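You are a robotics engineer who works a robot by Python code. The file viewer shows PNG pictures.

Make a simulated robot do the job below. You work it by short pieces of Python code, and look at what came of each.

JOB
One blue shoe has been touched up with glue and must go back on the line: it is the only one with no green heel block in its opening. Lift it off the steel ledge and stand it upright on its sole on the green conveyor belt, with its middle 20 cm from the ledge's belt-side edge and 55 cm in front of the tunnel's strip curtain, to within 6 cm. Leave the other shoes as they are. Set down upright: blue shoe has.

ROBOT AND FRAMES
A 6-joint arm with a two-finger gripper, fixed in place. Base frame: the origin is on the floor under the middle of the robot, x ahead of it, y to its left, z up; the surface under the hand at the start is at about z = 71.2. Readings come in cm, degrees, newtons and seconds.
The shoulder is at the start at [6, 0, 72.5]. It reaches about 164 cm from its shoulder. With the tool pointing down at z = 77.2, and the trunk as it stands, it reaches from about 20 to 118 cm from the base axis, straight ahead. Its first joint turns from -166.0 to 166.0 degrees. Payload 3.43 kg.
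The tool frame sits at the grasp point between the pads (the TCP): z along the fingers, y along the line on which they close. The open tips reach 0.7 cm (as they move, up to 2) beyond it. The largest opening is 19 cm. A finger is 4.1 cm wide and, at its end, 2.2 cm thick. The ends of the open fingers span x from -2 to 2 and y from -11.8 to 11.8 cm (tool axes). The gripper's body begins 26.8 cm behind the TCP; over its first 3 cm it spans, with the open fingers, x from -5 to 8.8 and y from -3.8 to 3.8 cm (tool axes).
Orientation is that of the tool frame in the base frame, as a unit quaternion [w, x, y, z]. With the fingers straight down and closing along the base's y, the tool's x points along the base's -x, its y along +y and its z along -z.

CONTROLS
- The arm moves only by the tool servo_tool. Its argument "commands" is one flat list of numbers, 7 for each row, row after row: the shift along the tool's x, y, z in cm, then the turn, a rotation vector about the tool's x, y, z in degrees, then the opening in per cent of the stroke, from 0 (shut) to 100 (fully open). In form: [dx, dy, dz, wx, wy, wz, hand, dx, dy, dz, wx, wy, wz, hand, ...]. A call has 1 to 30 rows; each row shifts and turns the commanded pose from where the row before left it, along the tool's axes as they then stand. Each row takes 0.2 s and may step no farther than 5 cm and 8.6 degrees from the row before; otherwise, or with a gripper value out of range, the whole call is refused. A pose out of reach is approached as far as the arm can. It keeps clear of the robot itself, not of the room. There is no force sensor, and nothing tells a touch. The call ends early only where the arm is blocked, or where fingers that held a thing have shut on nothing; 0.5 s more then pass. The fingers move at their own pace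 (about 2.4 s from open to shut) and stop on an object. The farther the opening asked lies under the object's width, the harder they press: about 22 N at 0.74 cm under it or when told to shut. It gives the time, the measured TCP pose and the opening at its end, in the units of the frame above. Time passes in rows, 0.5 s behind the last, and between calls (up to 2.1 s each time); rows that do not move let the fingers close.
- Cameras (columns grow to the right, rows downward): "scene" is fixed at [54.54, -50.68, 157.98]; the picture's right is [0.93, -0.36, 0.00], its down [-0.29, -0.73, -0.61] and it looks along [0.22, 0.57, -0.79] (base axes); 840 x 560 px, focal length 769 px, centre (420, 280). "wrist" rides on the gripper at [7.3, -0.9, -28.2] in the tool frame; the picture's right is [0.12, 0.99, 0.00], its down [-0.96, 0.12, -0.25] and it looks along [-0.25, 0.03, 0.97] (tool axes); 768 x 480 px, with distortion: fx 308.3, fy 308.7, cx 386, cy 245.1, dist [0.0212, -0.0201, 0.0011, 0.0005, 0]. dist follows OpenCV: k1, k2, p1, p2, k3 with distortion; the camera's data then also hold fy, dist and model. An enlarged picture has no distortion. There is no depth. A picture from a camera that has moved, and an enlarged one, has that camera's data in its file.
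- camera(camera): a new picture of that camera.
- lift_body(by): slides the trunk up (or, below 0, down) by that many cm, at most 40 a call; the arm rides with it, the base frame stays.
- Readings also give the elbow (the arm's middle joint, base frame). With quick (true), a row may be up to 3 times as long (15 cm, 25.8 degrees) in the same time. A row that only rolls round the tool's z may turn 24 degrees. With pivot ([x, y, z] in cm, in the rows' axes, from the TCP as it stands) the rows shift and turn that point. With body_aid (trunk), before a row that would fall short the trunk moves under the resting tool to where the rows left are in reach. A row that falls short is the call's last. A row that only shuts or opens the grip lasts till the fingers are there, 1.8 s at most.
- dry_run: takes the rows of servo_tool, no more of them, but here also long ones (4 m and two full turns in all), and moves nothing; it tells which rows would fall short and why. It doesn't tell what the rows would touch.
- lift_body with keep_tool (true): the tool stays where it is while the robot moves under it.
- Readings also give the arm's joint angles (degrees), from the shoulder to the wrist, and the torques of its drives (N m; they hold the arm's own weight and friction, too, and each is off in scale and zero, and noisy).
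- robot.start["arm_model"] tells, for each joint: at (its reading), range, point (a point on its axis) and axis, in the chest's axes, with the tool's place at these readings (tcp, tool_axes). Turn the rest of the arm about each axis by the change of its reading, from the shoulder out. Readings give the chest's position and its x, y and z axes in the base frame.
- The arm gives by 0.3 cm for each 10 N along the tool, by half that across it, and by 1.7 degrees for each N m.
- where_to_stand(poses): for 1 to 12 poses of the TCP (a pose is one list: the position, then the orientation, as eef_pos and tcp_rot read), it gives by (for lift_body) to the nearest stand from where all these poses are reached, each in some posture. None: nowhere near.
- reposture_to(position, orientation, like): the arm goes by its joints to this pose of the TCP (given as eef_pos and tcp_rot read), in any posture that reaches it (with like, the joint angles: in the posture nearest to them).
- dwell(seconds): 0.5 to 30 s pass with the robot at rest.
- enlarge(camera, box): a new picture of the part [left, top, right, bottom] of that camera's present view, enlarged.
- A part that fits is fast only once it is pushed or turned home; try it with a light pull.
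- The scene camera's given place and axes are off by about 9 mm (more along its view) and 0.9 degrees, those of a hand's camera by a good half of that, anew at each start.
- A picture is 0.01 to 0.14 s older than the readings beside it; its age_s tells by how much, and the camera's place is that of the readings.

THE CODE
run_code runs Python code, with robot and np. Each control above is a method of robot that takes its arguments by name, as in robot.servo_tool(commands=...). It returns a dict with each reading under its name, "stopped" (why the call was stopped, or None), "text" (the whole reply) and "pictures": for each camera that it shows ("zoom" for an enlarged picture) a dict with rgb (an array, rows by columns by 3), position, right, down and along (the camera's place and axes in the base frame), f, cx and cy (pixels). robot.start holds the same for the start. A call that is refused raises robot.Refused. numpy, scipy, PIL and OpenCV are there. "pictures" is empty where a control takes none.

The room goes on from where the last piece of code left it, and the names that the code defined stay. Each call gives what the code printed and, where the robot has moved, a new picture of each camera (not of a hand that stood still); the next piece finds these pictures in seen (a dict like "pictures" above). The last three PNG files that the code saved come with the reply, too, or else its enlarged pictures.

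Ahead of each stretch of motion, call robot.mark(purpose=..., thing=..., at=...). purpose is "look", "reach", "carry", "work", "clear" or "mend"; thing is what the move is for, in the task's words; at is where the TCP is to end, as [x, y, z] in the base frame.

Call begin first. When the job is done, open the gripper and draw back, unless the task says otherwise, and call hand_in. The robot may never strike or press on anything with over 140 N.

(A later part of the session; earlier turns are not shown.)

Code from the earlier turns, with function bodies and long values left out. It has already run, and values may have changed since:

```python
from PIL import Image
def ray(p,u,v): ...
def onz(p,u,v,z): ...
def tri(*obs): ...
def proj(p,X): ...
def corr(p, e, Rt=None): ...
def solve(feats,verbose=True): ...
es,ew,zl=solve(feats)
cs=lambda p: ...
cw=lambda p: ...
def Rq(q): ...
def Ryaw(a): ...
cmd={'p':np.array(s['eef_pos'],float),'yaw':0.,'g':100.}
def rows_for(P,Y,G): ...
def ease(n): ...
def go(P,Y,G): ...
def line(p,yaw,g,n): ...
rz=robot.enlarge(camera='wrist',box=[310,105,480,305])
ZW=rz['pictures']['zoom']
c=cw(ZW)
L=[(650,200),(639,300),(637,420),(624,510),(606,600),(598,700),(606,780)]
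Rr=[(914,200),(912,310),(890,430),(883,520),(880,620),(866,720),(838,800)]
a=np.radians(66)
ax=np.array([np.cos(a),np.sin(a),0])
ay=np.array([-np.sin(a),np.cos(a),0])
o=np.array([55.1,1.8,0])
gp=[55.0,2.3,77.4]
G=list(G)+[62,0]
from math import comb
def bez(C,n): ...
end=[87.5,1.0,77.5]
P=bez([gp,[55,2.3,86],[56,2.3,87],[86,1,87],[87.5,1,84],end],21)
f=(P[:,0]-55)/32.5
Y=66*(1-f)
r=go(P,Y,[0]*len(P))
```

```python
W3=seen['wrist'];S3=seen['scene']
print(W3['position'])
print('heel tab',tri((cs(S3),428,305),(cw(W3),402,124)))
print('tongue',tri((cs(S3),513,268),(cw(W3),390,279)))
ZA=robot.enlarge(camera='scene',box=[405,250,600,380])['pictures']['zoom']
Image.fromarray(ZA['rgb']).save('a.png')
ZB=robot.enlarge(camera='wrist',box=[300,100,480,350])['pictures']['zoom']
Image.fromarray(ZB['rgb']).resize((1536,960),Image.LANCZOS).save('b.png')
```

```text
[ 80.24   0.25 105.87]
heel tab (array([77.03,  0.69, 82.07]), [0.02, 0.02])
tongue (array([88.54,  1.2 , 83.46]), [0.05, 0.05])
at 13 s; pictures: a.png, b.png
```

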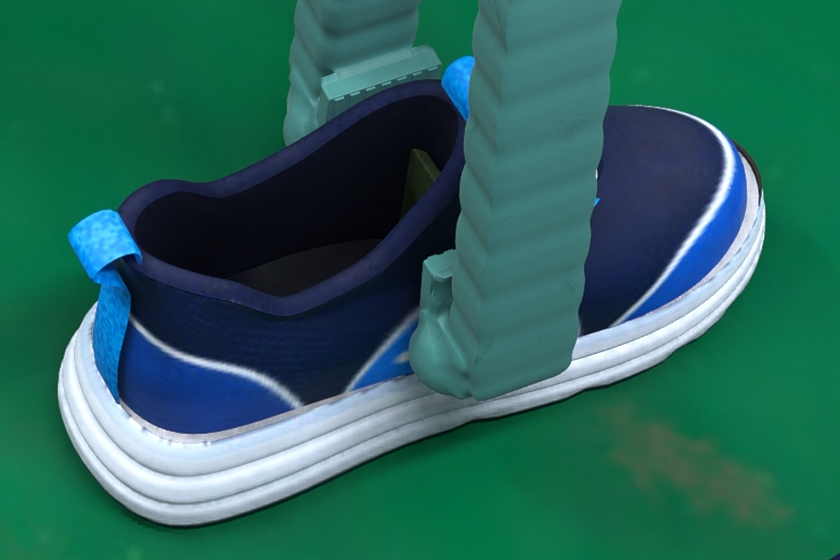

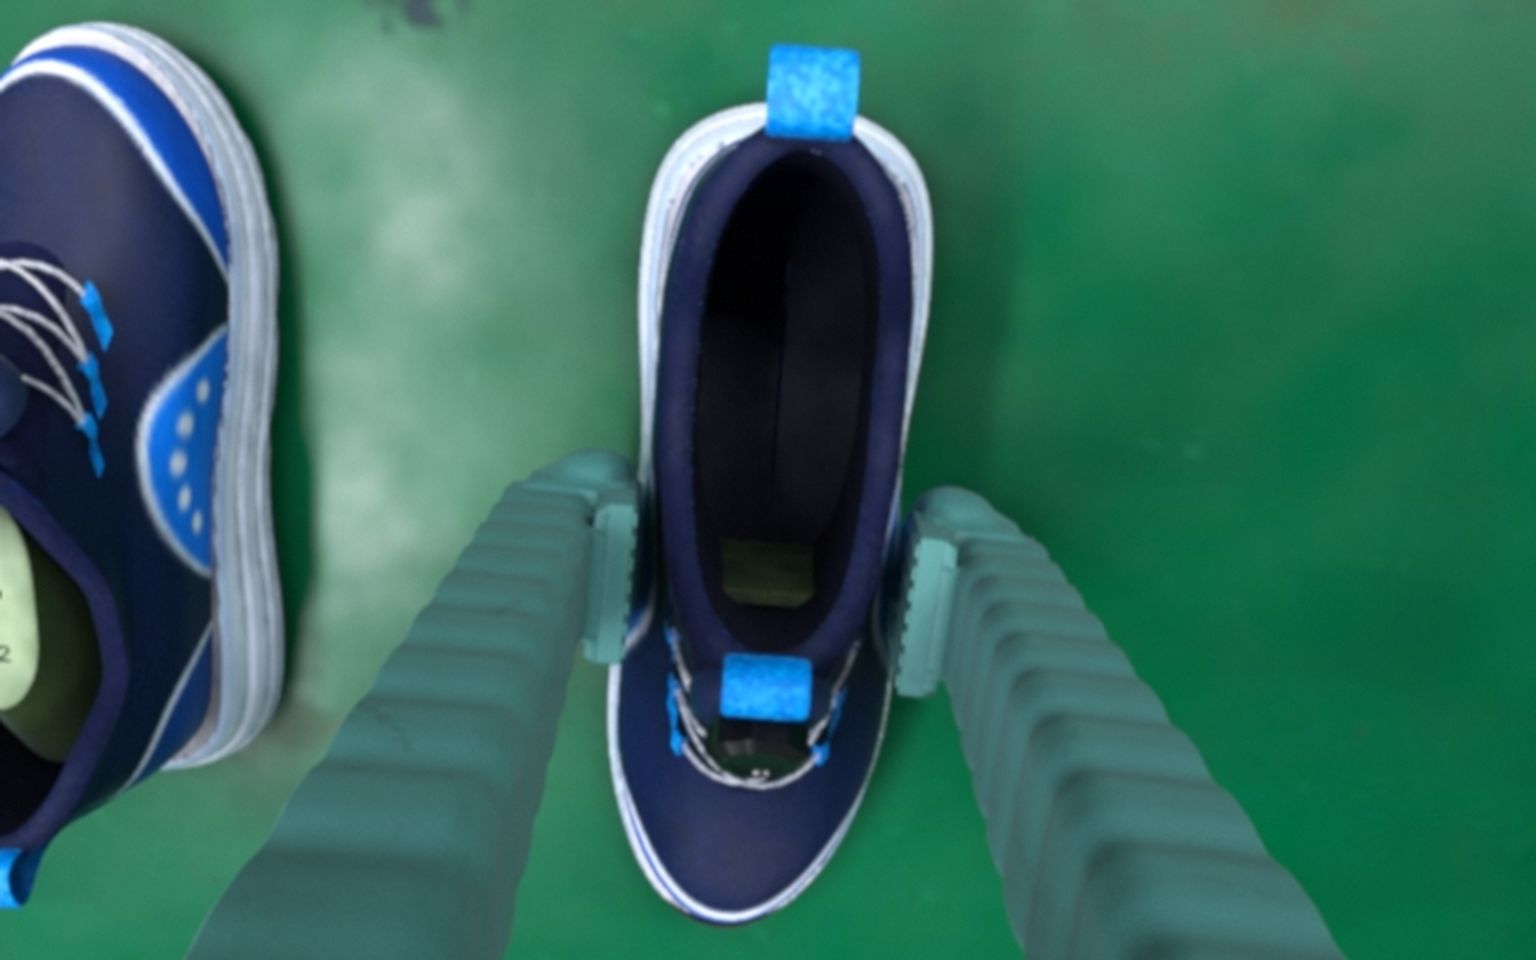

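```python
cmd.update(p=np.array(r['eef_pos'],float),yaw=0.,g=60.)
up=[87.6,1.0,98.0]
robot.mark(purpose='clear',thing='blue shoe with no green heel block',at=up)
P,Y,G=line(up,0,100,9)
r=go([cmd['p'].copy()]+list(P),[0]+list(Y),[60]+list(G))
```

```text
time: 15.9
eef_pos: [87.5, 0.83, 97.83]
tcp_rot: [0.0, 0.0, 1.0, -0.001]
width: 18.99
joint angles: [-0.7, 21.1, 0.0, 71.2, -0.2, 87.5, 0.7]
joint torques: [-1.3, -49.19, 1.24, -21.3, -0.81, -0.69, -0.01]
elbow: [35.94, 0.25, 136.79]
joints allow a turn about the tool's z of: [170.0, -170.0]
trunk travel left (down, up): [-10.1, 13.9]
chest position: [-0.0, -0.02, 72.55]
chest axes: [[1.0, 0.0, -0.0001], [0.0, 1.0, -0.0001], [0.0001, 0.0001, 1.0]]
at 16 s; pictures: scene, wrist
```

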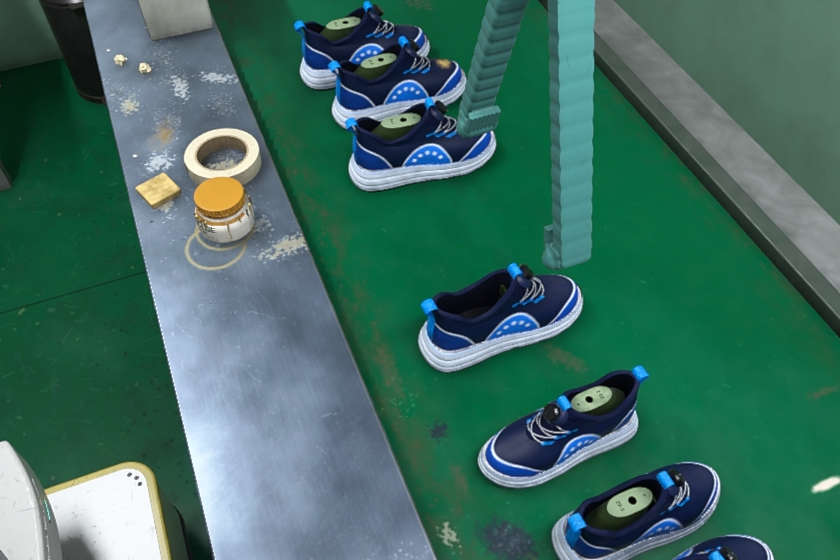

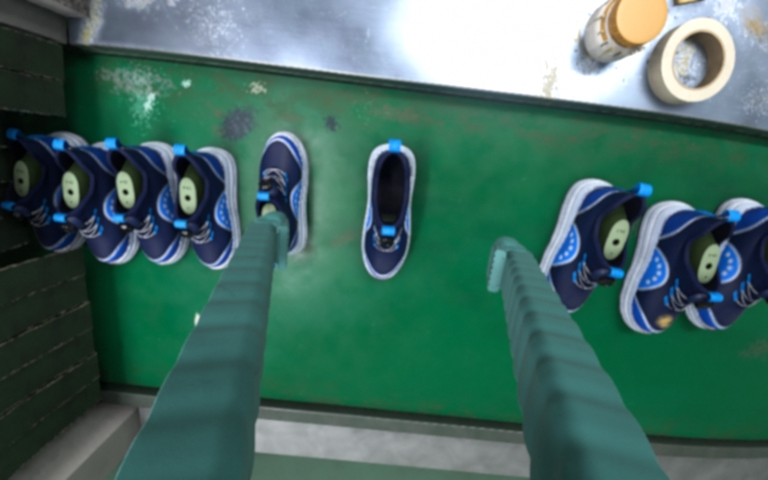

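```python
W4=cw(seen['wrist']);S4=cs(seen['scene'])
h=onz(W4,393,143,73.2);t=onz(W4,383,280,74.7);m=(h+t)/2
e=onz(W4,400,81,zl);cu=np.mean([onz(W4,u,v,72) for u,v in [(66,115),(82,250),(96,350)]],0)
print(h,t,m,e,cu,'from edge',m[0]-e[0],'from curtain',m[1]-cu[1])
print(tri((S4,428,305),(W4,395,146)),tri((S4,514,269),(W4,388,231)))
print('curtain corner',tri((W4,66,116),(cw(ZW0),137,137)))
```

```text
[76.21  0.35 73.2 ] [99.51  1.41 74.7 ] [87.86  0.88 73.95] [67.28  0.29 74.46] [100.39 -54.04  72.  ] from edge 20.580331920264328 from curtain 54.92135178503321
(array([77.1 ,  0.65, 82.07]), [0.1, 0.1]) (array([88.73,  1.04, 83.41]), [0.06, 0.06])
curtain corner (array([ 78.14, -51.36,  74.94]), [0.05, 0.05])
at 16 s; pictures: none, as the robot has not moved
```

Request:
hand_in()

```text
Handed in.
```

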